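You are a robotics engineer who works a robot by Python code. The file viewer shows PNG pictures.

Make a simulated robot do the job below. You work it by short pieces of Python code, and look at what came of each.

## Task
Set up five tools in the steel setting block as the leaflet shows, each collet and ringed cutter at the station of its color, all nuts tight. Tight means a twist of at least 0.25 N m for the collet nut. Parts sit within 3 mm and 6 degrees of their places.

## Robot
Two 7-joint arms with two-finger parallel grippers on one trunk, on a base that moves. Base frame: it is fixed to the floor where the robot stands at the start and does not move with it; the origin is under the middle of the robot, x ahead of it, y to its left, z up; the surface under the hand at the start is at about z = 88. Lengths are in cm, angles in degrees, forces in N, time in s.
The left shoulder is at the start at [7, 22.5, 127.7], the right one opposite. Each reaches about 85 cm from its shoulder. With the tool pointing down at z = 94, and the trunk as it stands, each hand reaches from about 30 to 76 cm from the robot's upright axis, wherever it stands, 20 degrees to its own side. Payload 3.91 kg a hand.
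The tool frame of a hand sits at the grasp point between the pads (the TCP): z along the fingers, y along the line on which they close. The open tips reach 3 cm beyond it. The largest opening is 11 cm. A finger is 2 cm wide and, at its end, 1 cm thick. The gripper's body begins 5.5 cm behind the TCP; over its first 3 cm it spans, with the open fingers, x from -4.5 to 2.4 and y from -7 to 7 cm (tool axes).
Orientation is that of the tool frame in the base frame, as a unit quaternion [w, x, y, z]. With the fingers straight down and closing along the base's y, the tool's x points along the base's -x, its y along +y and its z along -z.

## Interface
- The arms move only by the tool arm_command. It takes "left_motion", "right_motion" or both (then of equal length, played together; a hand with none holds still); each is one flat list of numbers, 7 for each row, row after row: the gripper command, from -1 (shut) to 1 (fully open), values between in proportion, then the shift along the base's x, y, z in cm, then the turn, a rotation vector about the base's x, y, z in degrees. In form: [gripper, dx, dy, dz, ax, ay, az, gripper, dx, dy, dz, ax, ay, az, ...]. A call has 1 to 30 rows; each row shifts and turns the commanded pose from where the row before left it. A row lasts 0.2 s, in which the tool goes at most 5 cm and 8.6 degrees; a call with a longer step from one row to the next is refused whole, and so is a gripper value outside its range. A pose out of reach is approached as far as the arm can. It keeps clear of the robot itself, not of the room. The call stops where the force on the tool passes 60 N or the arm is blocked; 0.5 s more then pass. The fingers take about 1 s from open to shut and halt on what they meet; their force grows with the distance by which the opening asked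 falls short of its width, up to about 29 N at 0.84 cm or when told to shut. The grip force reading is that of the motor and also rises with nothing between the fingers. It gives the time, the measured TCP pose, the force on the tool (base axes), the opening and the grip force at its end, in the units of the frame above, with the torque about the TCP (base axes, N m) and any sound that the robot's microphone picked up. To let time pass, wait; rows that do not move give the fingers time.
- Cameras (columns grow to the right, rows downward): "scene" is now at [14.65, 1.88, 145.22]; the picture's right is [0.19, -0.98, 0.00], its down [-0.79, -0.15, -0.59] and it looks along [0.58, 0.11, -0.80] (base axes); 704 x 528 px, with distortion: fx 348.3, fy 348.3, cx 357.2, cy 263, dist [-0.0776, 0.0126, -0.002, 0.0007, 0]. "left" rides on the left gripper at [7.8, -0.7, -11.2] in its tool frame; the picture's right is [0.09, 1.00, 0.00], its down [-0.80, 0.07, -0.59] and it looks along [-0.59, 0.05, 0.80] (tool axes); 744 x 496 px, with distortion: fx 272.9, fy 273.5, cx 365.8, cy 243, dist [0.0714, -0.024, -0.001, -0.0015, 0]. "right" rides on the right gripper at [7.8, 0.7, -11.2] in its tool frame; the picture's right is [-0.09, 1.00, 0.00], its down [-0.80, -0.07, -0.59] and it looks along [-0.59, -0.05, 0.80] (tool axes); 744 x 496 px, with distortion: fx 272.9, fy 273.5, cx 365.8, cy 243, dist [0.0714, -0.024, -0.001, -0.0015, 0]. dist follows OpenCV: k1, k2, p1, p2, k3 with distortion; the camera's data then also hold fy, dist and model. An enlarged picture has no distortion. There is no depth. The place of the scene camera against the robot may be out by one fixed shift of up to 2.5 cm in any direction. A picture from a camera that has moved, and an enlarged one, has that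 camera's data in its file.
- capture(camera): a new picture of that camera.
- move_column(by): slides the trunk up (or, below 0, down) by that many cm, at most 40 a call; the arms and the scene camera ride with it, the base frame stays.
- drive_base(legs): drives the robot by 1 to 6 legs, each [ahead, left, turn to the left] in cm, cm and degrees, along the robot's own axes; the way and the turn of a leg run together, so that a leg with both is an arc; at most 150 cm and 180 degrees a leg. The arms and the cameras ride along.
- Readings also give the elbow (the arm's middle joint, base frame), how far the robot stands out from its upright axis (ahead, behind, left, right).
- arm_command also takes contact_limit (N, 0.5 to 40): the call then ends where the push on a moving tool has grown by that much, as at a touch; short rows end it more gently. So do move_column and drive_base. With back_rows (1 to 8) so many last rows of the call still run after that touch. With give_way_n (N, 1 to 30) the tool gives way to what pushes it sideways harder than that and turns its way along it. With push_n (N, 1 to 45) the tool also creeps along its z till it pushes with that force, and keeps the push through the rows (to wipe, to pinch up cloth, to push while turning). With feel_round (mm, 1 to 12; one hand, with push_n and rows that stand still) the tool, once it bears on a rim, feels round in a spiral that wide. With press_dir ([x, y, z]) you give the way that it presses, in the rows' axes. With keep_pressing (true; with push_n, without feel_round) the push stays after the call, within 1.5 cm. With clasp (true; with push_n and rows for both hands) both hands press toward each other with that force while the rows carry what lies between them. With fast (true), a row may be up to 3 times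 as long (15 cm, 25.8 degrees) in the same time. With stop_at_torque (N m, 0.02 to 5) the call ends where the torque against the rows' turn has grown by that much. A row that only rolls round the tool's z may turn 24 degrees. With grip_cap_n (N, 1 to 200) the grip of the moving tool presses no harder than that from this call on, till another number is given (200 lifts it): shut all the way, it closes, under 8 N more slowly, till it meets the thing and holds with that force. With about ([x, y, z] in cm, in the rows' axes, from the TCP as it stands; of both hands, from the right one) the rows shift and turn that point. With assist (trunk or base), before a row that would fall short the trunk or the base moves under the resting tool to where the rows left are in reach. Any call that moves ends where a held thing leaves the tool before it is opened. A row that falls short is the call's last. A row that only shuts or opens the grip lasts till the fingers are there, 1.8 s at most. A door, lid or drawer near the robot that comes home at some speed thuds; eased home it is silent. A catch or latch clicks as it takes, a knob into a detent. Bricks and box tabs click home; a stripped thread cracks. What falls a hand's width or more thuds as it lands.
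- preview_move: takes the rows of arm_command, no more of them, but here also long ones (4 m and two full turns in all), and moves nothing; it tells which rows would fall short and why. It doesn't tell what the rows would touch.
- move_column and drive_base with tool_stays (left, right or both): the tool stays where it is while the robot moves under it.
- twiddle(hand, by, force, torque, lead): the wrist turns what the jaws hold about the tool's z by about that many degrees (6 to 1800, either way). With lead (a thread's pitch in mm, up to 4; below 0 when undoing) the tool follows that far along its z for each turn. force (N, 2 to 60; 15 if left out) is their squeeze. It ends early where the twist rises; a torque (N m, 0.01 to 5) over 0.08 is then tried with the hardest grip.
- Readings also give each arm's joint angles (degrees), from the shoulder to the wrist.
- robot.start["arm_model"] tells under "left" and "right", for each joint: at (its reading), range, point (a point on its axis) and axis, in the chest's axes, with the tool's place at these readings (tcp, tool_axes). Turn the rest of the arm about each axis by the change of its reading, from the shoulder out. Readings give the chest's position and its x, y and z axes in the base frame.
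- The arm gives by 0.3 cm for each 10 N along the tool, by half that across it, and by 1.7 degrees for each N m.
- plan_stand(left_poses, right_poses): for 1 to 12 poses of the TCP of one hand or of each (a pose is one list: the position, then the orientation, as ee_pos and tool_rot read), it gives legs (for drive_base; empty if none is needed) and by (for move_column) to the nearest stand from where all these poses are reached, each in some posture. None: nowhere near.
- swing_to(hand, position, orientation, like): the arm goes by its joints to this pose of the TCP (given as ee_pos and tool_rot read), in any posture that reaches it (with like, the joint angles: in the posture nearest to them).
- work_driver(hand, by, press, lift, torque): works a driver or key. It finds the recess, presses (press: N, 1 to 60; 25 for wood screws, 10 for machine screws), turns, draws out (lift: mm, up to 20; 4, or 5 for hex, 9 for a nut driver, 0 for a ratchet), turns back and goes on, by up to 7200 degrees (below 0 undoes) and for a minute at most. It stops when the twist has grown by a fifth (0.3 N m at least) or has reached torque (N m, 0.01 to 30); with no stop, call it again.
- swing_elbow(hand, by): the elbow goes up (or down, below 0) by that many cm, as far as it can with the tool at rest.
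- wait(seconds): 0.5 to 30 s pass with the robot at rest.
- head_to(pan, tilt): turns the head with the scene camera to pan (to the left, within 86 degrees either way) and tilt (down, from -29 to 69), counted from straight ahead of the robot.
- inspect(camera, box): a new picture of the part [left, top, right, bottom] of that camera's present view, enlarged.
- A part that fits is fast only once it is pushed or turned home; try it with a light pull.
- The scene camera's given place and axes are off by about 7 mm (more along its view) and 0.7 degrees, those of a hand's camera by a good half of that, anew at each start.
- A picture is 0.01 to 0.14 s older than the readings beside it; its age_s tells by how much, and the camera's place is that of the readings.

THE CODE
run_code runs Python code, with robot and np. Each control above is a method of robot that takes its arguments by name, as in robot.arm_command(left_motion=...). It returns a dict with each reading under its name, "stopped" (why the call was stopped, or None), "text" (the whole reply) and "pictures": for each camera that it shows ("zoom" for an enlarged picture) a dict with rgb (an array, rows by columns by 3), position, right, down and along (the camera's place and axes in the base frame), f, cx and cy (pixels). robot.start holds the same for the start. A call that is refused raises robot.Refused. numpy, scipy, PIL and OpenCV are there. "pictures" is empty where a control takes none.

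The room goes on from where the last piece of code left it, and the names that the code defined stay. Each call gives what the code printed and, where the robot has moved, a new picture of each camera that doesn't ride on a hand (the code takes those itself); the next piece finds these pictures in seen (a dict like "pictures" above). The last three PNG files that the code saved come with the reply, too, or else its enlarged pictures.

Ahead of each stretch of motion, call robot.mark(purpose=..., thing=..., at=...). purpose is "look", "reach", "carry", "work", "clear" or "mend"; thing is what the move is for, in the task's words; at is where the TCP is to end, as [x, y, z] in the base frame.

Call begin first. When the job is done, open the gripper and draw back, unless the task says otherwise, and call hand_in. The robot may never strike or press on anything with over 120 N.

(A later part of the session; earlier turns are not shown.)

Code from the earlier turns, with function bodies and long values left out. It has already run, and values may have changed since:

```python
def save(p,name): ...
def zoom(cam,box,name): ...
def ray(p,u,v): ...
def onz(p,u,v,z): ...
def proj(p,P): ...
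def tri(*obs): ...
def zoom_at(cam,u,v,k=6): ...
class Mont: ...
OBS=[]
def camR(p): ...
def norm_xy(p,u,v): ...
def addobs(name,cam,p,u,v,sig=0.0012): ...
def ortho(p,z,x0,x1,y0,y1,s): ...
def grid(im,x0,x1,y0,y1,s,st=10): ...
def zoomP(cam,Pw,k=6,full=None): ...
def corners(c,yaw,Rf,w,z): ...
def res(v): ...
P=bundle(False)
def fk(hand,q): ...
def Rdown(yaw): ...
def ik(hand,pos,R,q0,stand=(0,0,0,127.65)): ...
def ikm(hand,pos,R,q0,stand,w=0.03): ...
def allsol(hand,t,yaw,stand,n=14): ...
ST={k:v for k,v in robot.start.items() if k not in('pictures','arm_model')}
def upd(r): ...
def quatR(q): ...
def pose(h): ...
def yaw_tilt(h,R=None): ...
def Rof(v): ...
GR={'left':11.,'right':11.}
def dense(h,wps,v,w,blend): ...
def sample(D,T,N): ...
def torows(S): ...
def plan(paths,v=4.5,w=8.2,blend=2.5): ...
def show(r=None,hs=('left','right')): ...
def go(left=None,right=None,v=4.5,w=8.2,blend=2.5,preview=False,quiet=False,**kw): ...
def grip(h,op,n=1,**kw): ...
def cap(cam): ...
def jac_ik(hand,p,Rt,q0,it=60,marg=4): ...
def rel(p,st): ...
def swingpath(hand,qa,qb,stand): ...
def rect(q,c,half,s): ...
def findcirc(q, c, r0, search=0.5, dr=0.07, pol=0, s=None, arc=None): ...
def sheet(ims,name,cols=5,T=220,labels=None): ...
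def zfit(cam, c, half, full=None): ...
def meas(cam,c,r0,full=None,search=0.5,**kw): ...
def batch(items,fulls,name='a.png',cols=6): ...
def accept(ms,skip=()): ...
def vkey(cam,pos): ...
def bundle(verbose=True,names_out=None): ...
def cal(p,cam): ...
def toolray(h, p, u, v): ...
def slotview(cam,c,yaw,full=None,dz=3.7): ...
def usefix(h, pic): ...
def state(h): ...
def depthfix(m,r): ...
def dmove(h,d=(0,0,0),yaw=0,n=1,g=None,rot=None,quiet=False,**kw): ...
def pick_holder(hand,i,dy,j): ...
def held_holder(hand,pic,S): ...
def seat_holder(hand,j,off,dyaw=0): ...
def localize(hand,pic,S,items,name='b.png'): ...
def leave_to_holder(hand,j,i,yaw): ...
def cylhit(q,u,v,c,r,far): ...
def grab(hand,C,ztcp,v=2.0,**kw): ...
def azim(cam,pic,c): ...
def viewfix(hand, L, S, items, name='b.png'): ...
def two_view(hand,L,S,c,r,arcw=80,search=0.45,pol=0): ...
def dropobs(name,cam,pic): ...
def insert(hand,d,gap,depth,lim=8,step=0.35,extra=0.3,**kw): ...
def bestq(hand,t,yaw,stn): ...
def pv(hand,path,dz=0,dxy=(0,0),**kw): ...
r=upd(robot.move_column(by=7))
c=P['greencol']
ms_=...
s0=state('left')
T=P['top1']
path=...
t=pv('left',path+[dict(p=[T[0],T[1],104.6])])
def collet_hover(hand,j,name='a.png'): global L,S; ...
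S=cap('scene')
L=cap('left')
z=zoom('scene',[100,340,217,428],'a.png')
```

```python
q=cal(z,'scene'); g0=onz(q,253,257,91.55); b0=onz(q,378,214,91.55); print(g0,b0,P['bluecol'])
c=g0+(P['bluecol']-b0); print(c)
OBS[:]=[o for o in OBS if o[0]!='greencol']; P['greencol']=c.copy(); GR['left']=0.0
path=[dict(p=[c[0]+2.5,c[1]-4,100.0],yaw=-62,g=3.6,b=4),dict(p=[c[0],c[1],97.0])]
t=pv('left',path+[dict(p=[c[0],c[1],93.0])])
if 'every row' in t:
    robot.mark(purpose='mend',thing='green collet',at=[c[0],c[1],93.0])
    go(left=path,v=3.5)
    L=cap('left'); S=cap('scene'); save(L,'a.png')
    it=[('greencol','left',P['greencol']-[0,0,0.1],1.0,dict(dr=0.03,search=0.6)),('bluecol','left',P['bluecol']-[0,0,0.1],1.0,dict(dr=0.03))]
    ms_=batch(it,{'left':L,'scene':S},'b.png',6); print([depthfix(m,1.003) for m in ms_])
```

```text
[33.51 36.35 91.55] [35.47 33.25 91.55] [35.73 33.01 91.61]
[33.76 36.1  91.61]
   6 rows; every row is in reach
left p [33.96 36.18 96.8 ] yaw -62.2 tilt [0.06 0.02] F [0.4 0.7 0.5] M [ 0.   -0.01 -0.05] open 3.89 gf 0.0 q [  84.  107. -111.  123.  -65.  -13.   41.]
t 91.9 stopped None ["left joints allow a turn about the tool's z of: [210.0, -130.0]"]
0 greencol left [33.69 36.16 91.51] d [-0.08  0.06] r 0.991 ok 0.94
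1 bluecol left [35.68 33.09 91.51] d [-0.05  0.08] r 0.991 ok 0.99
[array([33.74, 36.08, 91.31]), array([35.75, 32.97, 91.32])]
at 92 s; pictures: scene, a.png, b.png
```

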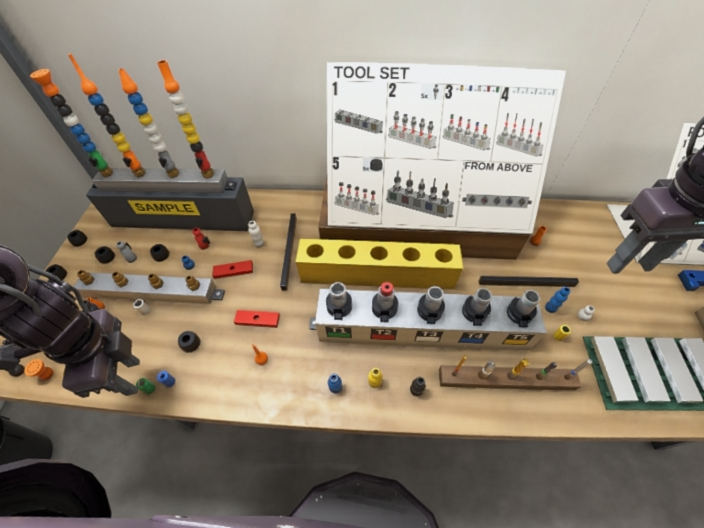

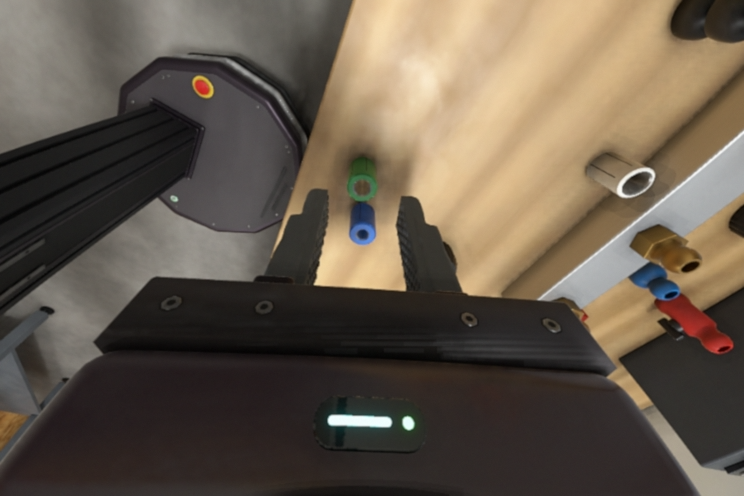

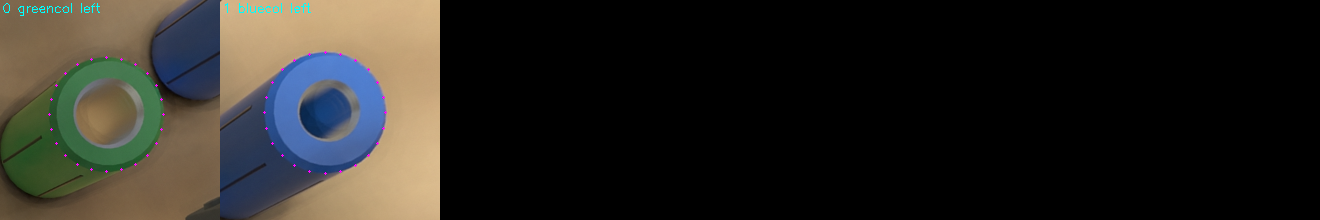

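```python
C=depthfix(ms_[0],1.0)
grab('left',C,92.9)
Lg=cap('left'); s0=state('left'); m=meas('left',s0[:3]-[0,0,1.6],1.0,Lg,dr=0.04); print('top rel',depthfix(m,1.005)-s0[:3]); save(m['z'],'c.png')
T=P['top1']
path=[dict(p=s0[:3]+[0,0,4.5],v=2.5,b=1.2),dict(p=[s0[0]+3,s0[1]-5,101],b=3),dict(p=[T[0]-5,T[1]+8,109.0],yaw=-82,b=4),dict(p=[T[0],T[1],108.1])]
t=pv('left',path+[dict(p=[T[0],T[1],104.6])],v=3.5)
```

```text
left p [33.84 36.12 92.9 ] yaw -62.2 tilt [0. 0.] F [-0.8 -0.1  0. ] M [ 0.01 -0.02  0.02] open 1.87 gf 28.8 q [  80.  102. -116.  119.  -56.  -15.   40.]
t 93.7 stopped None ['left_mean force: [0.02, 0.21, 0.15]', 'right_mean force: [0.03, 0.12, 0.01]', "left joints allow a turn about the tool's z of: [210.0, -130.0]"]
top rel [-0.2  -0.01 -1.5 ]
   15 rows; every row is in reach
at 94 s; pictures: scene, c.png
```

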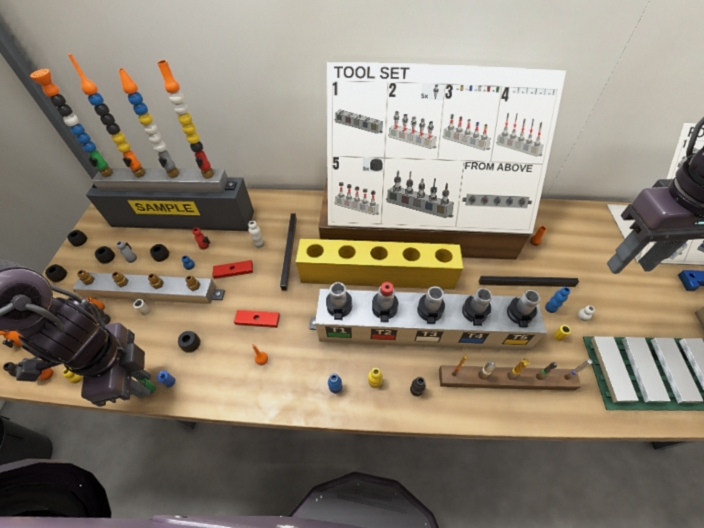

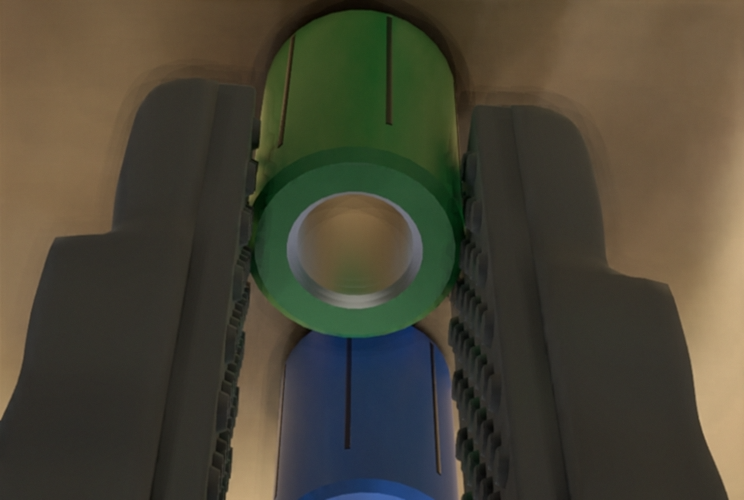

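```python
def collet_hover(hand,j,below,name='a.png'):
    global L,S
    L=cap(hand); S=cap('scene'); n='top%d'%j; az=azim(hand,L,P[n])
    items=[(n,hand,1.105,dict(dr=0.012,arc=(az,95),pol=1,search=0.45)),(n,'scene',1.283,dict(dr=0.015,arc=(azim('scene',S,P[n]),110),search=0.4))]
    items+=[('top%d'%i,'scene',1.283,dict(dr=0.015,search=0.4,arc=(azim('scene',S,P['top%d'%i]),110))) for i in (j-1,j+1) if 1<=i<=5]
    ms=batch([(n_,cam,P[n_],r,kw) for n_,cam,r,kw in items],{hand:L,'scene':S},'b.png',6)
    dh=ms[0]['C']-P[n]; ds=np.median([m['C']-P[m['name']] for m in ms[1:]],axis=0)
    s0=state(hand); c=s0[:3]-[0,0,below]
    mh=meas(hand,c,1.0,L,search=0.45,dr=0.02,arc=(azim(hand,L,c),80)); msn=meas('scene',c,1.0,S,search=0.45,dr=0.02,arc=(azim('scene',S,c),80))
    qa=cal(mh['z'],hand); qa['position']=qa['position']-dh; qb=cal(msn['z'],'scene'); qb['position']=qb['position']-ds
    X,res=tri((qa,*mh['uv']),(qb,*msn['uv'])); d=P[n]-X
    print('hand',mh['C']-dh,'%.3f'%mh['r'],'scene',msn['C']-ds,'%.3f'%msn['r'],'tri',X,res,'delta',d,'below tcp',s0[2]-X[2],'| hand only',P[n]-(mh['C']-dh))
    sheet([ms[0]['ov'],ms[1]['ov'],mh['ov'],msn['ov']],name,4,280); return d
robot.mark(purpose='carry',thing='green collet to station T1',at=[T[0],T[1],104.7])
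r=go(left=path,v=3.5)
if not r['stopped']: d=collet_hover('left',1,4.4)
```

```text
left p [ 53.34   4.92 108.06] yaw -81.8 tilt [0. 0.] F [-0.1 -0.6 -0.3] M [0.02 0.   0.03] open 1.87 gf 29.3 q [ 108.   33. -114.  109.  -72.   10.   83.]
t 97.1 stopped None ["left joints allow a turn about the tool's z of: [260.0, -90.0]"]
0 top1 left [ 53.16   5.02 101.74] d [-0.02  0.04] r 1.113 ok 1.00
1 top1 scene [ 53.16   5.   101.74] d [-0.02  0.03] r 1.279 ok 0.70
2 top2 scene [ 54.33  -2.94 101.74] d [-0.    0.03] r 1.279 ok 0.93
hand [ 53.21   4.87 103.66] 0.992 scene [ 53.22   4.88 103.66] 1.005 tri [ 53.2    4.88 103.68] [0.0, 0.0] delta [-0.03  0.09 -1.94] below tcp 4.380288162650629 | hand only [-0.03  0.1  -1.92]
at 97 s; pictures: scene, b.png, a.png
```

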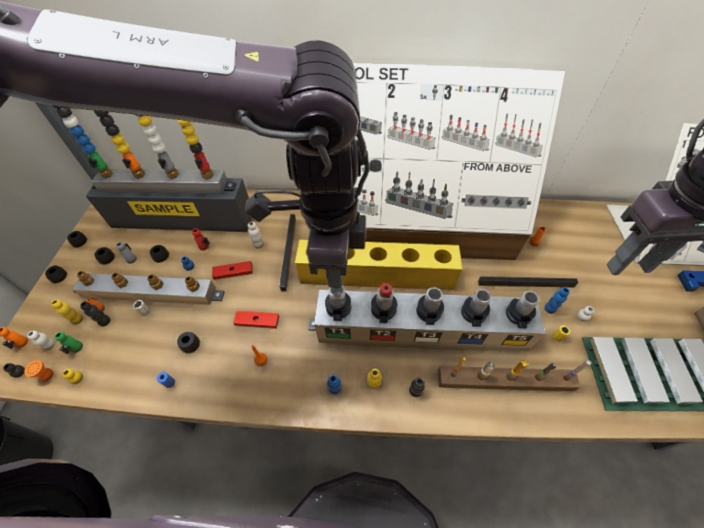

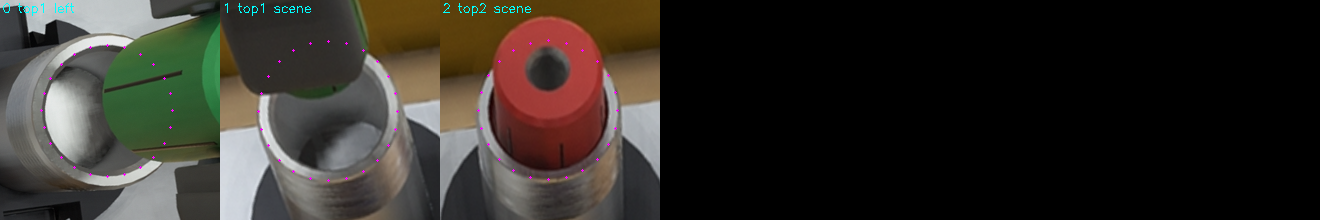

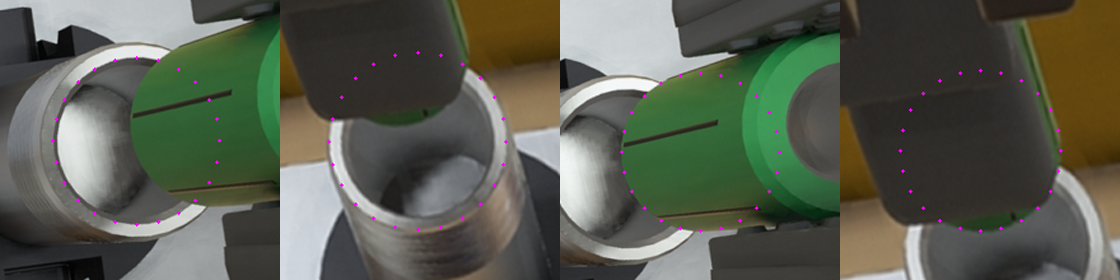

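```python
def set_collet(hand,d,j,name):
    s0=state(hand); gap=-d[2]-0.12; down=gap+1.42
    r=insert(hand,d,gap,1.42,extra=0.0)
    went=s0[2]-state(hand)[2]
    if went<down-0.45: print('NOT IN'); return False
    robot.mark(purpose='clear',thing=name+' at T%d'%j,at=[s0[0],s0[1],108.8])
    grip(hand,3.6); save(zoomP(hand,P['top%d'%j]+[0,0,0.5],6),'c.png'); return True
ok=set_collet('left',d,1,'green collet')
if ok:
    c=P['bluecol']; s0=state('left')
    path=[dict(p=s0[:3]+[0,0,3.5],b=1.5),dict(p=[47,13,107],b=4),dict(p=[c[0]+2,c[1]-4,100],yaw=-70,b=4),dict(p=[c[0],c[1],97.0])]
    t=pv('left',path+[dict(p=[c[0],c[1],93.0])])
    if 'every row' in t:
        robot.mark(purpose='reach',thing='blue collet',at=[c[0],c[1],92.9])
        go(left=path); L=cap('left'); S=cap('scene')
        it=[('bluecol','left',np.r_[c[:2],91.37],1.0,dict(dr=0.03)),('col1','scene',np.r_[P['top1'][:2],102.75],1.0,dict(dr=0.03)),('col2','scene',np.r_[P['top2'][:2],102.75],1.0,dict(dr=0.03)),('top3','scene',P['top3'],1.283,dict(dr=0.02))]
        ms_=batch(it,{'left':L,'scene':S},'b.png',6); print(depthfix(ms_[0],1.0))
```

```text
left p [ 53.07   5.06 104.96] yaw -81.8 tilt [0. 0.] F [1.7 0.8 0.8] M [ 0.03 -0.07  0.01] open 1.87 gf 28.7 q [ 105.   32. -115.  108.  -70.    6.   82.]
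stopped:  went down 3.10 of 3.24 []
left p [ 53.07   5.11 104.77] yaw -81.8 tilt [0.06 0.  ] F [ 0.3 -0.4  0.3] M [-0.01  0.01  0.04] open 3.58 gf 0.0 q [ 105.   33. -116.  108.  -70.    6.   82.]
t 100.5 stopped None ['left_mean force: [0.59, -0.05, -0.17]', 'right_mean force: [-0.08, -0.04, 0.21]', "left joints allow a turn about the tool's z of: [260.0, -90.0]"]
   11 rows; every row is in reach
left p [35.74 33.17 97.26] yaw -70.3 tilt [-0.02  0.13] F [1.  0.6 0. ] M [ 0.01 -0.01  0.01] open 3.58 gf 0.1 q [  97.  102. -122.  125.  -70.  -15.   40.]
t 103.6 stopped None ["left joints allow a turn about the tool's z of: [210.0, -130.0]"]
0 bluecol left [35.87 32.87 91.37] d [ 0.14 -0.14] r 1.005 ok 1.00
1 col1 scene [ 53.22   4.95 102.75] d [ 0.04 -0.02] r 1.002 ok 0.96
2 col2 scene [ 54.39  -3.03 102.75] d [ 0.06 -0.06] r 1.001 ok 0.97
3 top3 scene [ 55.44 -10.95 101.74] d [ 0.01 -0.01] r 1.280 ok 1.00
[35.85 32.91 91.46]
at 104 s; pictures: scene, c.png, b.png
```

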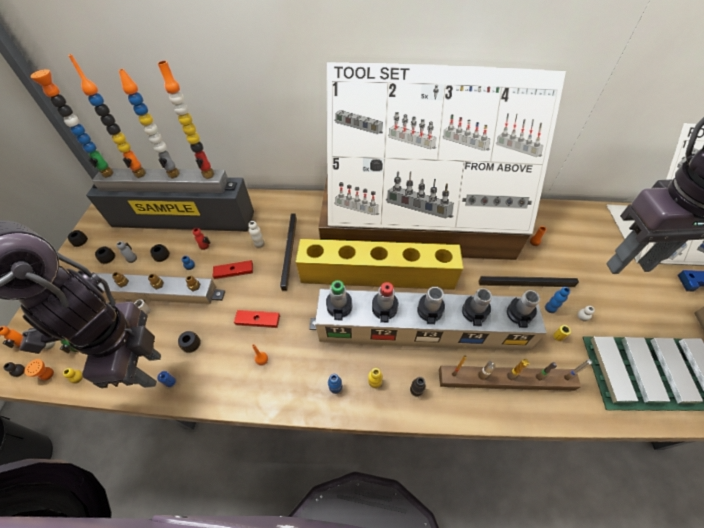

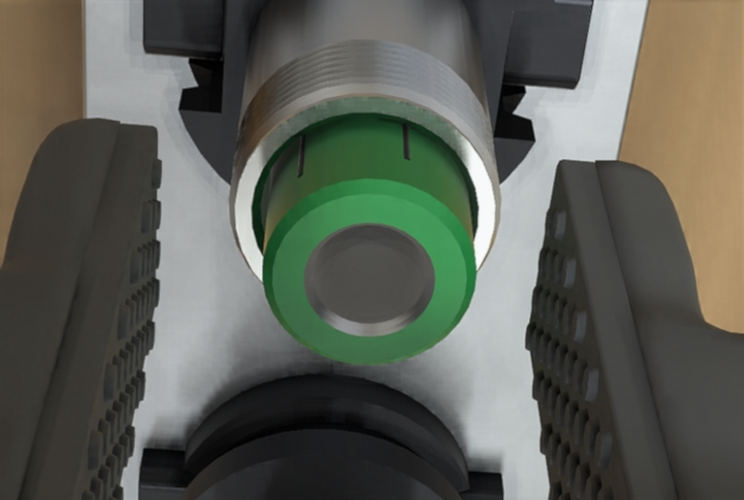

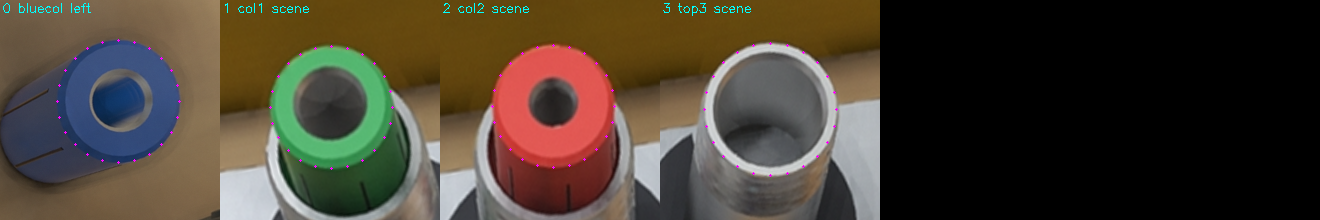

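```python
C=depthfix(ms_[0],1.0025)
grab('left',C,92.95)
Lg=cap('left'); s0=state('left'); m=meas('left',s0[:3]-[0,0,1.6],1.0,Lg,dr=0.04); rel_=depthfix(m,1.005)-s0[:3]; print('top rel',rel_); save(m['z'],'c.png')
T=P['top4']
path=[dict(p=s0[:3]+[0,0,4.5],v=2.5,b=1.2),dict(p=[s0[0]+3,s0[1]-5,101],b=3),dict(p=[46,8,109.0],b=6),dict(p=[T[0]-2.5,T[1]+3.5,109.5],yaw=-82,b=2),dict(p=[T[0],T[1],108.1])]
t=pv('left',path+[dict(p=[T[0],T[1],104.6])],v=4)
if 'every row' in t and rel_[2]>-1.9 and ST['left_opening']>1.6:
    robot.mark(purpose='carry',thing='blue collet to station T4',at=[T[0],T[1],104.8])
    r=go(left=path,v=4)
    if not r['stopped']: d=collet_hover('left',4,-rel_[2]+2.88)
```

```text
left p [35.81 32.85 92.85] yaw -69.8 tilt [ 0.01 -0.06] F [ 0.  -1.1 -0.1] M [0.   0.03 0.02] open 1.89 gf 28.6 q [  92.   96. -127.  120.  -58.  -17.   39.]
t 105.8 stopped None ['left_mean force: [0.15, -0.11, 0.03]', 'right_mean force: [0.1, -0.01, -0.12]', "left joints allow a turn about the tool's z of: [210.0, -130.0]"]
top rel [-0.05  0.11 -1.42]
   19 rows; every row is in reach
left p [ 56.59 -18.98 107.92] yaw -82.3 tilt [ 0.   -0.06] F [0.2 0.3 0.1] M [ 0.02  0.01 -0.03] open 1.89 gf 29.2 q [ 105.  -13. -113.   68.  -71.   23.   90.]
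t 109.9 stopped None ["left joints allow a turn about the tool's z of: [90.0, -90.0]"]
0 top4 left [ 56.63 -18.65 101.74] d [0.02 0.16] r 1.108 ok 1.00
1 top4 scene [ 56.57 -18.74 101.74] d [-0.04  0.07] r 1.275 ok 0.80
2 top3 scene [ 55.4  -10.86 101.74] d [-0.03  0.08] r 1.276 ok 1.00
3 top5 scene [ 57.68 -26.65 101.74] d [-0.05  0.04] r 1.274 ok 0.97
hand [ 56.56 -18.92 103.62] 0.994 scene [ 56.62 -18.91 103.62] 1.001 tri [ 56.56 -18.88 103.7 ] [0.0, 0.0] delta [ 0.05  0.07 -1.96] below tcp 4.219210834287324 | hand only [ 0.04  0.11 -1.88]
at 110 s; pictures: scene, c.png, b.png, a.png
```

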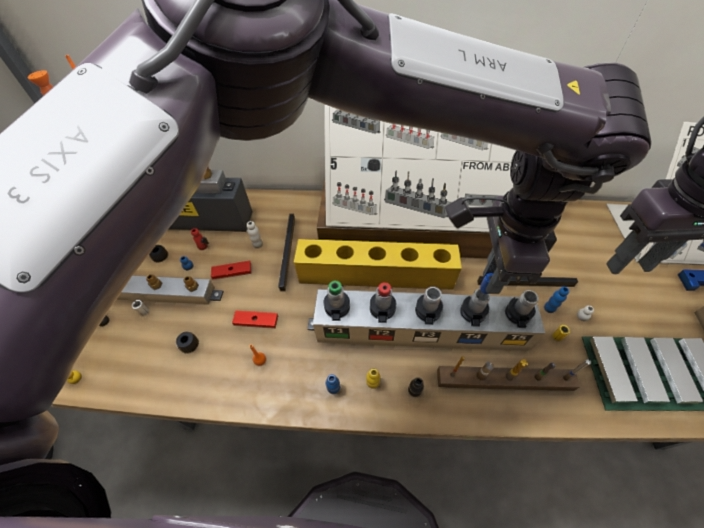

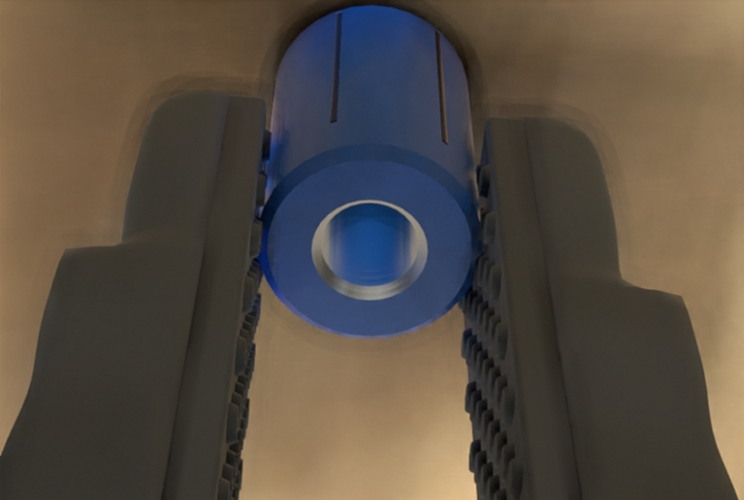

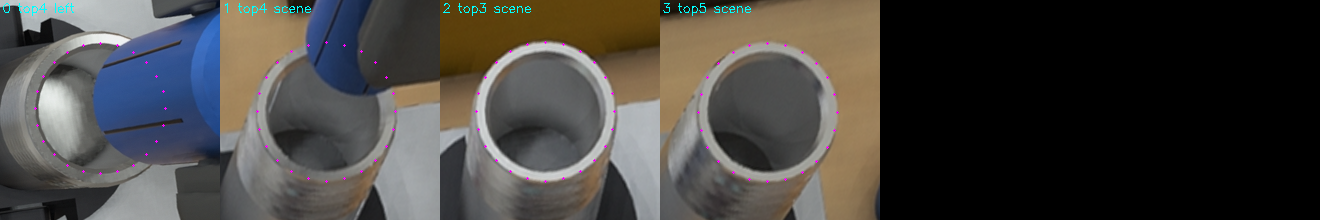

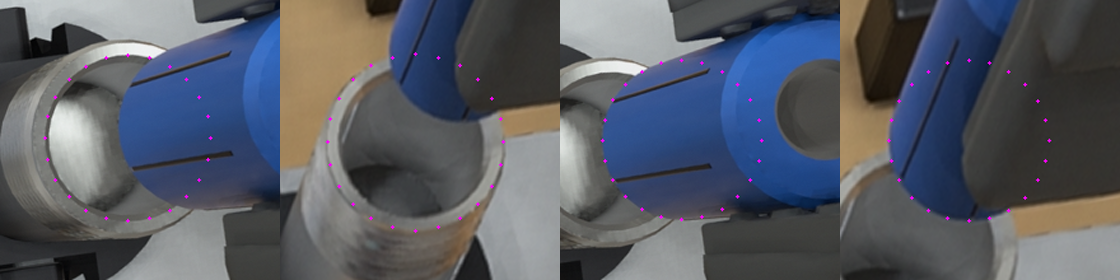

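```python
def set_collet(hand,d,j,name,below):
    s0=state(hand); gap=-d[2]-0.12; dep=min(2.0,below+0.12-3.07); down=gap+dep
    r=insert(hand,d,gap,dep,extra=0.0)
    went=s0[2]-state(hand)[2]
    if went<down-0.45: print('NOT IN'); return False
    robot.mark(purpose='clear',thing=name+' at T%d'%j,at=[s0[0],s0[1],108.8])
    grip(hand,3.6); save(zoomP(hand,P['top%d'%j]+[0,0,0.5],6),'c.png'); return True
ok=set_collet('left',d+[0,0.02,0],4,'blue collet',4.25)
if ok:
    c=P['whitecol']; s0=state('left')
    path=[dict(p=s0[:3]+[0,0,3.7],b=1.5),dict(p=[49,10,108],b=6),dict(p=[c[0]-1,c[1]-5,100.5],yaw=-8,b=4),dict(p=[c[0],c[1],97.0])]
    t=pv('left',path+[dict(p=[c[0],c[1],93.0])])
    if 'every row' in t:
        robot.mark(purpose='reach',thing='white collet',at=[c[0],c[1],92.9])
        go(left=path); L=cap('left'); S=cap('scene'); save(L,'a.png')
        it=[('whitecol','left',np.r_[c[:2],91.4],1.0,dict(dr=0.03)),('col4','scene',np.r_[P['top4'][:2],102.75],1.0,dict(dr=0.03)),('col2','scene',np.r_[P['top2'][:2],102.75],1.0,dict(dr=0.03)),('top3','scene',P['top3'],1.283,dict(dr=0.02))]
        ms_=batch(it,{'left':L,'scene':S},'b.png',6); print(depthfix(ms_[0],1.0))
```

```text
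left p [ 56.8  -19.02 104.84] yaw -82.3 tilt [ 0.07 -0.06] F [-1.3  0.3 -0.3] M [0.04 0.03 0.02] open 1.89 gf 29.2 q [ 102.  -14. -115.   66.  -69.   21.   90.]
stopped:  went down 3.08 of 3.14 []
left p [ 56.62 -18.8  104.87] yaw -82.3 tilt [ 0.07 -0.06] F [ 0.5 -0.1 -0.7] M [-0.01 -0.04 -0.03] open 3.6 gf 0.0 q [ 102.  -14. -116.   67.  -67.   21.   90.]
t 113.9 stopped None ['left_mean force: [-0.04, -0.15, -0.03]', 'right_mean force: [0.14, 0.18, 0.2]', "left joints allow a turn about the tool's z of: [90.0, -90.0]"]
   20 rows; every row is in reach
left p [48.2  45.53 96.97] yaw -8.0 tilt [0.   0.05] F [-0.7  0.  -0.4] M [-0.02  0.02 -0.01] open 3.6 gf 0.0 q [ 106.   82. -130.   88.  -66.    3.   87.]
t 118.8 stopped None ["left joints allow a turn about the tool's z of: [260.0, -80.0]"]
0 whitecol left [48.32 45.47 91.4 ] d [ 0.19 -0.07] r 1.005 ok 0.69
1 col4 scene [ 56.68 -18.88 102.75] d [ 0.08 -0.07] r 1.000 ok 1.00
2 col2 scene [ 54.37  -3.05 102.75] d [ 0.04 -0.07] r 1.002 ok 0.97
3 top3 scene [ 55.42 -10.97 101.74] d [-0.01 -0.03] r 1.280 ok 1.00
[48.28 45.48 91.48]
at 119 s; pictures: scene, c.png, a.png, b.png
```

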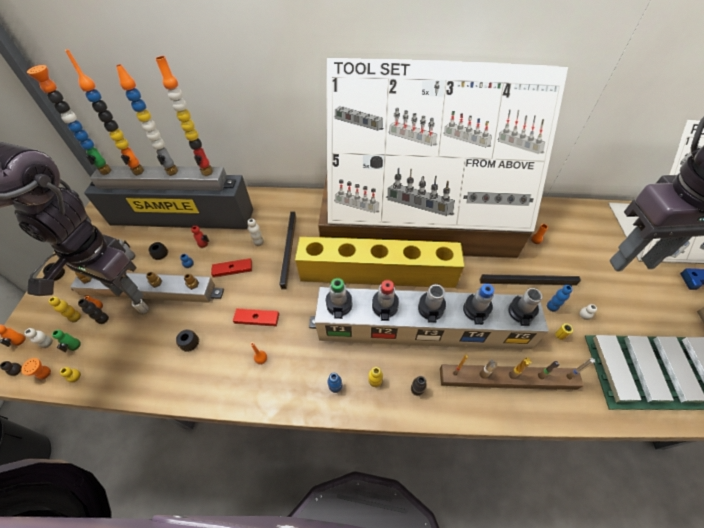

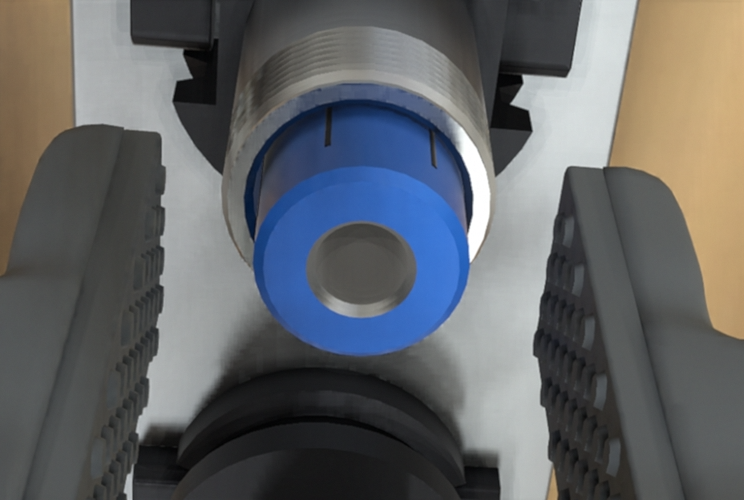

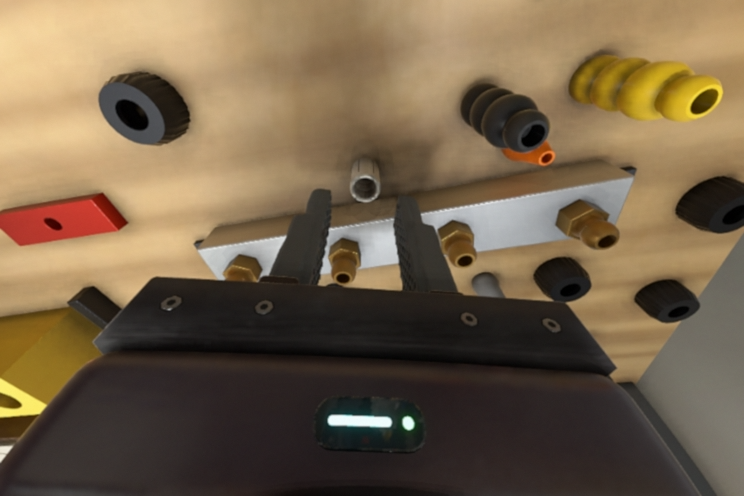

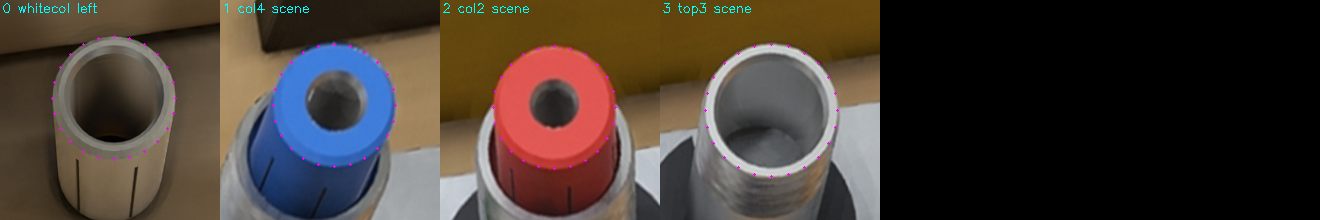

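```python
Lw,Sw=L,S; print(P['nutA'])
zn=P['nutA'][2]
it=[('nutA','left',P['nutA'],0.8,dict(search=0.6)),('nutA','scene',P['nutA'],0.8,dict(search=0.6))]
for n,uv in (('nutC',(571,290)),('nutD',(678,313))):
    P[n]=onz(cal(L,'left'),*uv,zn); it.append((n,'left',P[n],0.8,dict(search=0.8)))
P['nutB']=onz(cal(S,'scene'),156,247,zn); it.append(('nutB','scene',P['nutB'],0.8,dict(search=0.9)))
mn=batch(it,{'left':L,'scene':S},'b.png',6); save(zoomP('left',P['nutA']-[0,0,1],4,L),'c.png')
C=depthfix(ms_[0],1.0025)
grab('left',C,92.95)
Lg=cap('left'); s0=state('left'); m=meas('left',s0[:3]-[0,0,1.6],1.0,Lg,dr=0.04); rel_=depthfix(m,1.005)-s0[:3]; print('top rel',rel_); save(m['z'],'a.png')
T=P['top3']
path=[dict(p=s0[:3]+[0,0,5],v=2.5,b=1.2),dict(p=[s0[0]-0.5,s0[1]-6,102],b=3),dict(p=[48,14,109.3],b=6),dict(p=[T[0]-2.5,T[1]+3.5,109.6],yaw=-82,b=2),dict(p=[T[0],T[1],108.1])]
t=pv('left',path+[dict(p=[T[0],T[1],104.6])],v=4)
```

```text
[43.5  32.65 90.8 ]
0 nutA left [43.66 32.52 90.8 ] d [ 0.17 -0.13] r 0.818 ok 1.00
1 nutA scene [43.5  32.61 90.8 ] d [ 0.01 -0.04] r 0.811 ok 1.00
2 nutC left [59.22 62.89 90.8 ] d [ 0.02 -0.05] r 0.818 ok 1.00
3 nutD left [62.46 73.51 90.8 ] d [-0.16 -0.05] r 0.817 ok 1.00
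4 nutB scene [62.2  49.89 90.8 ] d [-0.1  0.1] r 0.811 ok 1.00
left p [48.33 45.6  92.83] yaw -8.0 tilt [0.01 0.09] F [0.9 1.1 0.6] M [ 0.01  0.03 -0.01] open 1.79 gf 29.2 q [  91.   79. -122.   83.  -59.    4.   87.]
t 120.9 stopped None ['left_mean force: [0.05, 0.08, 0.01]', 'right_mean force: [0.21, 0.32, 0.13]', "left joints allow a turn about the tool's z of: [260.0, -80.0]"]
top rel [-0.16 -0.02 -1.36]
   22 rows; every row is in reach
at 121 s; pictures: scene, b.png, c.png, a.png
```

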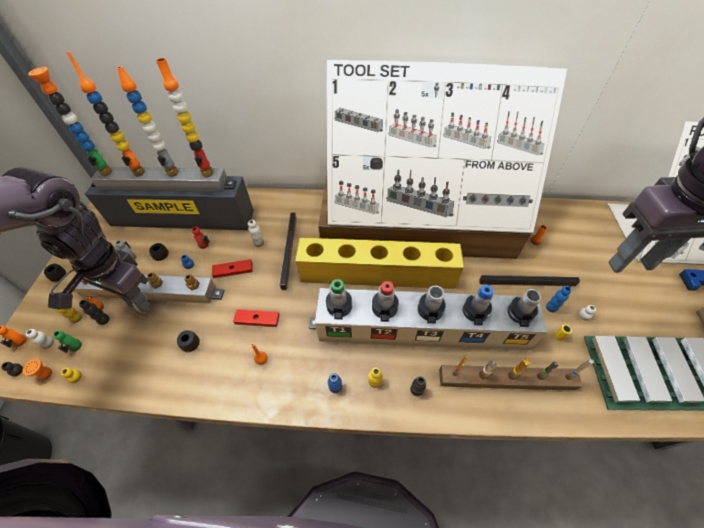

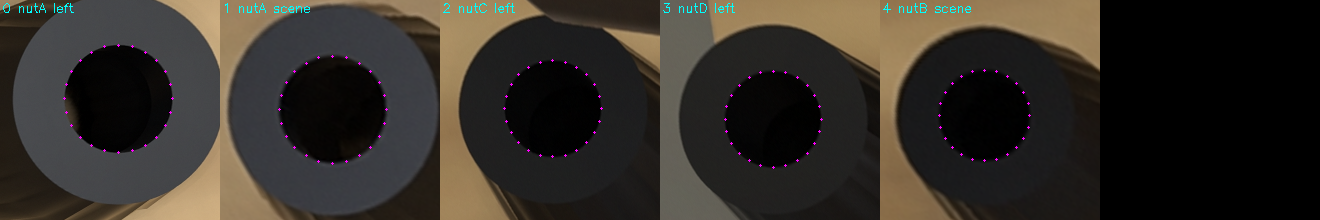

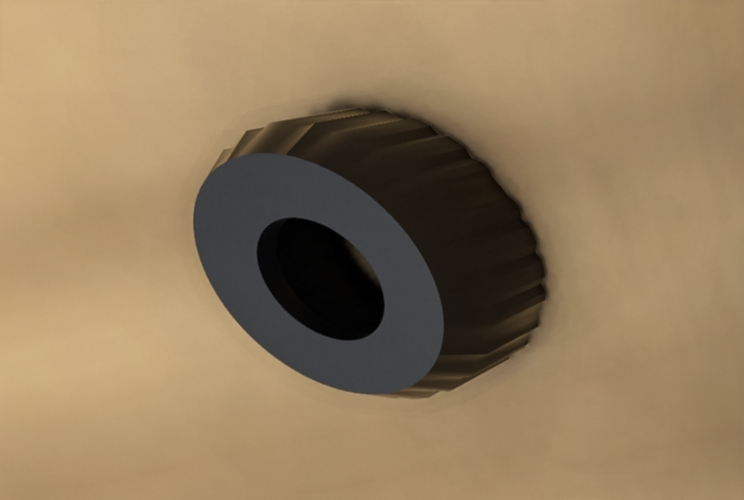

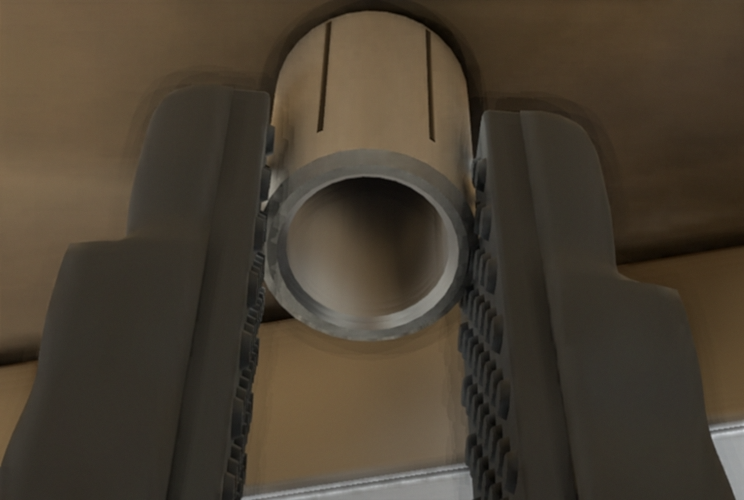

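```python
robot.mark(purpose='carry',thing='white collet to station T3',at=[T[0],T[1],104.8])
r=go(left=path,v=4)
if not r['stopped']: d=collet_hover('left',3,-rel_[2]+2.88)
```

```text
left p [ 55.45 -10.99 108.25] yaw -81.7 tilt [-0.06 -0.  ] F [0.1 0.6 0.1] M [ 0.01  0.01 -0.01] open 1.79 gf 28.9 q [ 111.    2. -116.   88.  -66.   21.   94.]
t 126.3 stopped None ["left joints allow a turn about the tool's z of: [190.0, -80.0]"]
0 top3 left [ 55.36 -10.92 101.74] d [-0.07  0.02] r 1.114 ok 1.00
1 top3 scene [ 55.42 -10.91 101.74] d [-0.01  0.03] r 1.277 ok 0.81
2 top2 scene [ 54.37  -3.07 101.74] d [ 0.03 -0.09] r 1.228 ok 0.68
3 top4 scene [ 56.63 -18.8  101.74] d [0.03 0.01] r 1.322 ok 0.91
hand [ 55.46 -10.91 104.01] 0.992 scene [ 55.4  -10.91 104.01] 0.998 tri [ 55.46 -10.93 103.94] [0.02, 0.02] delta [-0.03 -0.01 -2.2 ] below tcp 4.309324313400637 | hand only [-0.04 -0.03 -2.27]
at 126 s; pictures: scene, b.png, a.png
```

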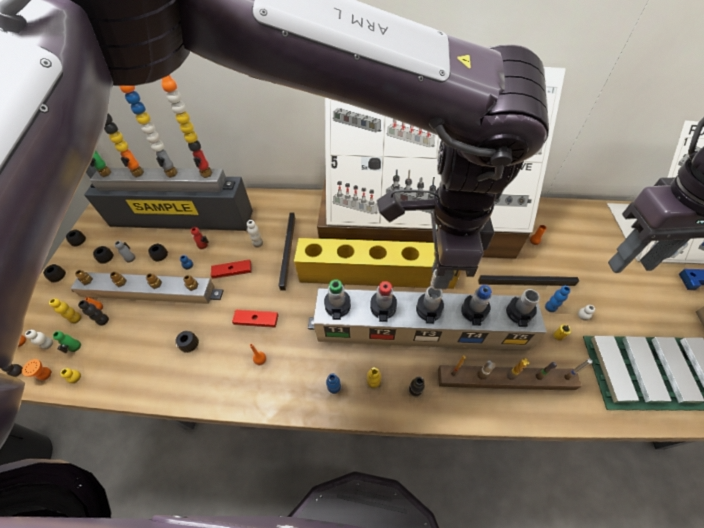

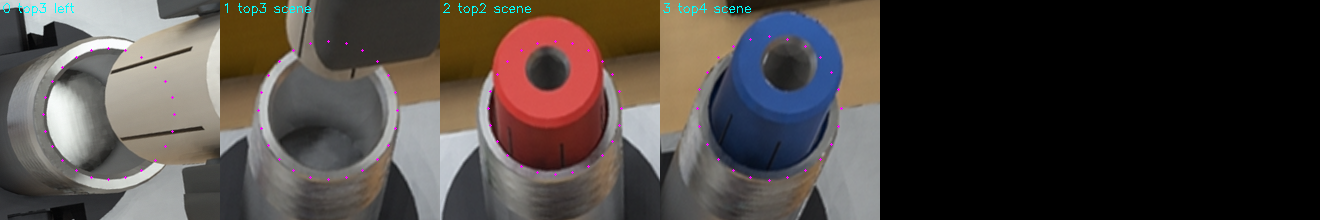

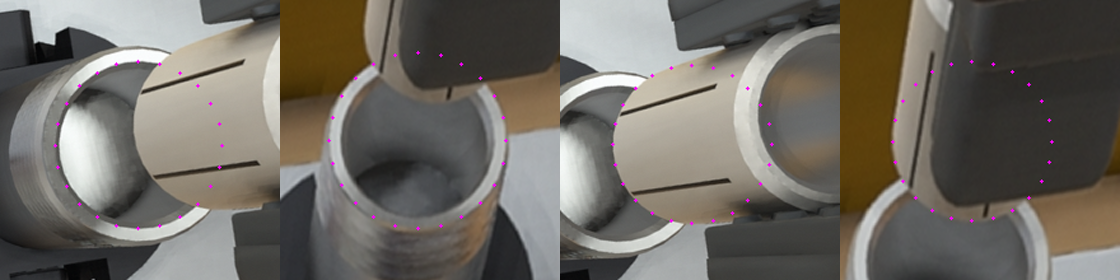

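```python
ok=set_collet('left',d,3,'white collet',4.3)
R=cap('right'); S=cap('scene'); save(R,'a.png'); zs=zoom('scene',[445,335,600,400],'b.png')
```

```text
left p [ 55.47 -11.04 104.73] yaw -81.7 tilt [0. 0.] F [-0.1  1.6  0.6] M [ 0.01  0.03 -0.01] open 1.76 gf 29.1 q [ 107.    1. -118.   87.  -64.   18.   94.]
stopped:  went down 3.52 of 3.43 []
left p [ 55.45 -10.95 104.82] yaw -81.7 tilt [0.03 0.03] F [-0.5  0.1  0.6] M [0.03 0.01 0.06] open 3.56 gf 0.0 q [ 107.    2. -118.   87.  -64.   18.   94.]
t 129.9 stopped None ['left_mean force: [0.16, 0.09, -0.29]', 'right_mean force: [0.17, 0.18, 0.03]', "left joints allow a turn about the tool's z of: [290.0, -90.0]"]
at 130 s; pictures: scene, c.png, a.png, b.png
```

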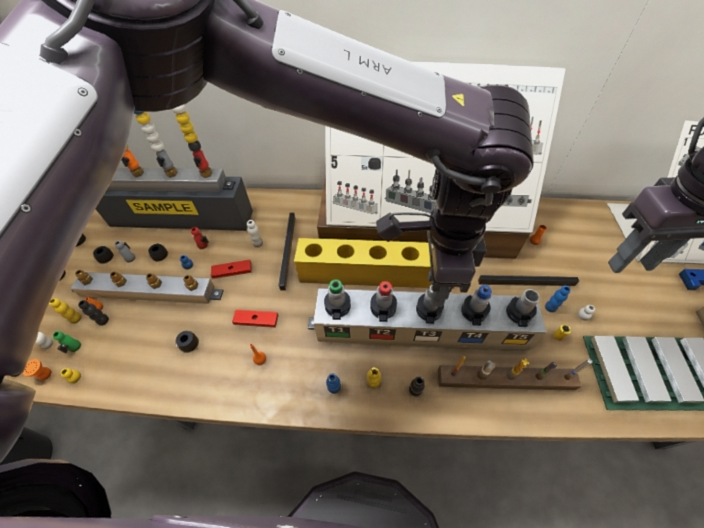

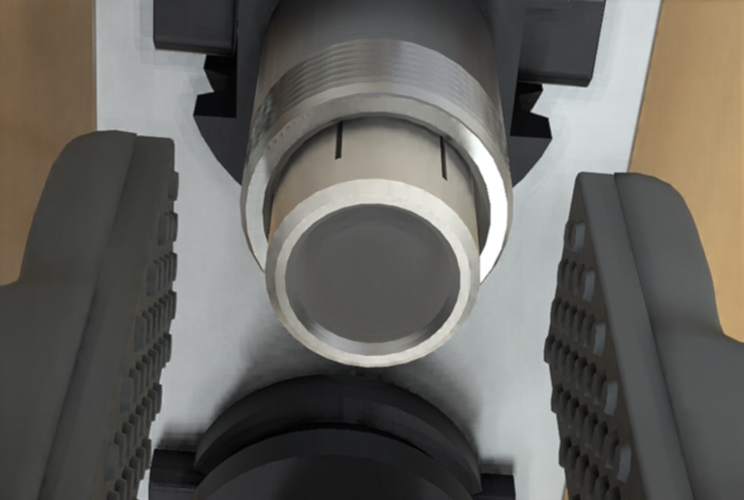

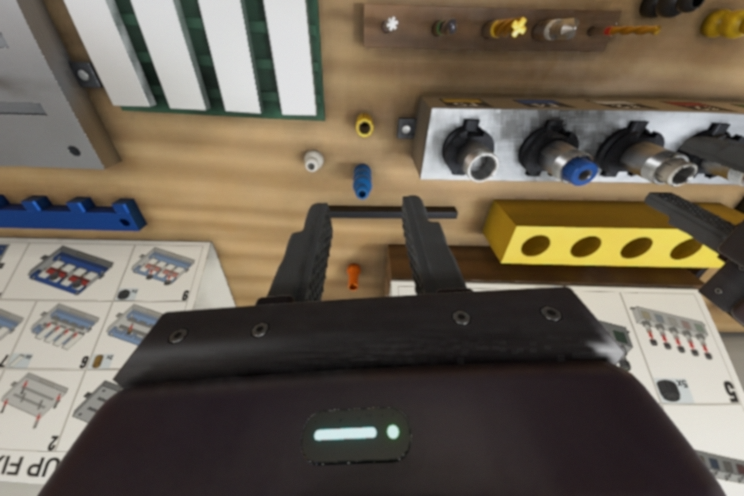

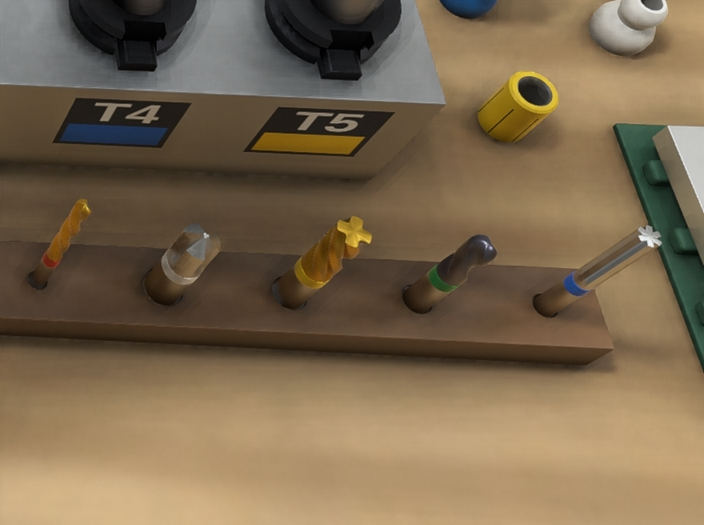

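```python
Rc,Sc_=R,S
it=[('top5','right',P['top5'],1.278,dict(dr=0.02)),('yelcol','right',np.r_[P['yelcol'][:2],91.4],1.0,dict(dr=0.03)),('top5','scene',P['top5'],1.28,dict(dr=0.02)),('yelcol','scene',np.r_[P['yelcol'][:2],91.4],1.0,dict(dr=0.03))]
ms_=batch(it,{'right':R,'scene':S},'c.png',6)
for m in ms_:
    if m['name']=='yelcol': m['name']='yelcolC'
P['yelcolC']=np.r_[P['yelcol'][:2],91.4]
accept(ms_); bundle(False); print(P['yelcolC'])
m=Mont(300,5)
for u,v in ((459,366),(487,369),(519,367),(547,369),(578,369)): m.add('scene',S,u,v,6,'',up=1.6)
for u,v in ((622,31),(556,30),(506,28),(445,28),(391,25)): m.add('right',R,u,v,6,'',up=0.6 if u>600 else 0.9)
m.save('a.png'); mcut=m
```

```text
0 top5 right [ 57.77 -26.68 101.74] d [0.04 0.01] r 1.273 ok 0.89
1 yelcol right [ 58.67 -37.02  91.4 ] d [ 0.11 -0.01] r 0.998 ok 0.97
2 top5 scene [ 57.72 -26.73 101.74] d [-0.01 -0.04] r 1.278 ok 0.97
3 yelcol scene [ 58.62 -37.14  91.4 ] d [ 0.06 -0.13] r 0.997 ok 1.00
[ 58.6  -37.04  91.51]
at 130 s; pictures: c.png, a.png
```

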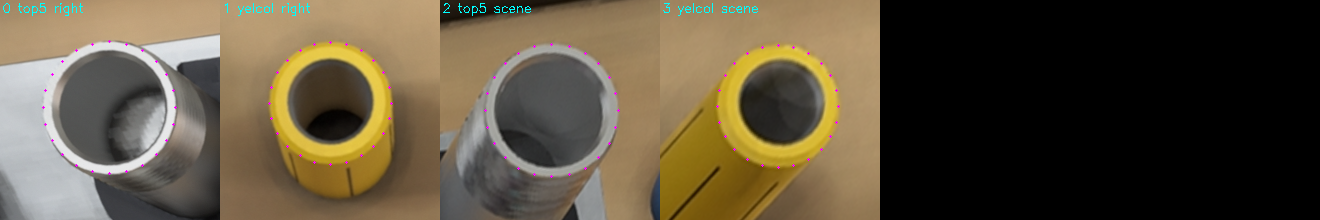

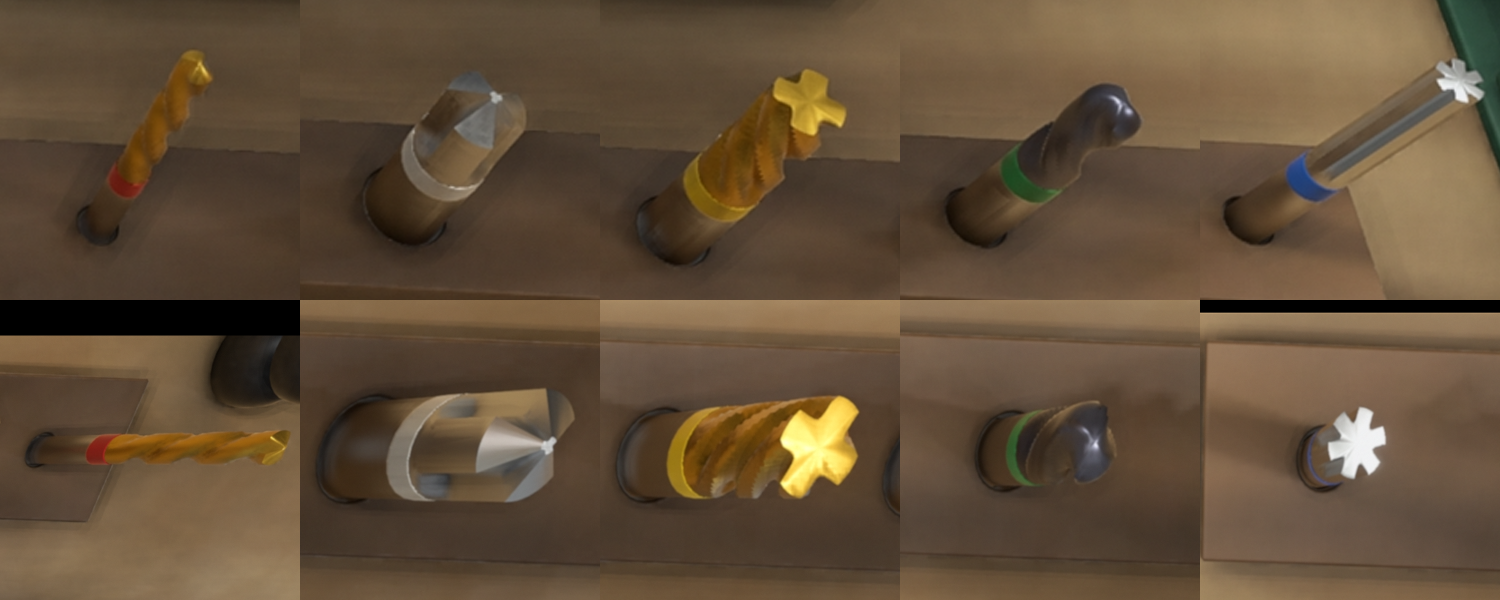

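```python
def ob2(m,cam,X,Y):
    z,u,v=m.ob(X,Y); return (cal(z,cam),u,v)
CUT={}
picks={'red':((199,65),(281,447),(98,225),(44,449),(126,181),(103,449)),'white':((496,97),(549,443),(405,205),(367,449),(442,160),(436,447)),'yellow':((809,102),(820,447),(673,230),(662,455),(719,186),(712,452)),'green':((1121,103),(1096,442),(977,215),(1010,452),(1031,175),(1039,449)),'blue':((1459,80),(1357,443),(1249,220),(1322,459),(1311,177),(1331,455))}
for n,pk in picks.items():
    tip,e1=tri(ob2(mcut,'scene',*pk[0]),ob2(mcut,'right',*pk[1])); ft,e2=tri(ob2(mcut,'scene',*pk[2]),ob2(mcut,'right',*pk[3])); rg,e3=tri(ob2(mcut,'scene',*pk[4]),ob2(mcut,'right',*pk[5]))
    CUT[n]=dict(tip=tip,foot=ft,ring=rg); print(n,'tip',tip,e1,'ring',rg,e3,'foot',ft,e2,'lean',np.degrees((tip-ft)[:2]/(tip-ft)[2]))
```

```text
red tip [ 46.69 -16.71  98.48] [0.02, 0.02] ring [ 46.67 -16.68  92.99] [0.04, 0.04] foot [ 46.66 -16.67  90.64] [0.04, 0.04] lean [ 0.18 -0.28]
white tip [ 47.39 -21.66  96.2 ] [0.0, 0.0] ring [ 47.39 -21.64  93.01] [0.01, 0.01] foot [ 47.38 -21.61  90.64] [0.03, 0.03] lean [ 0.09 -0.46]
yellow tip [ 48.1  -26.59  97.28] [0.02, 0.02] ring [ 48.08 -26.54  93.07] [0.03, 0.03] foot [ 48.08 -26.53  90.68] [0.04, 0.04] lean [ 0.2  -0.56]
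green tip [ 48.82 -31.51  96.72] [0.02, 0.02] ring [ 48.82 -31.52  93.01] [0.04, 0.04] foot [ 48.83 -31.51  90.66] [0.03, 0.03] lean [-0.14 -0.06]
blue tip [ 49.53 -36.48  98.18] [0.01, 0.01] ring [ 49.55 -36.48  93.02] [0.01, 0.01] foot [ 49.54 -36.49  90.56] [0.02, 0.02] lean [-0.11  0.1 ]
at 130 s; pictures: none, as the robot has not moved
```

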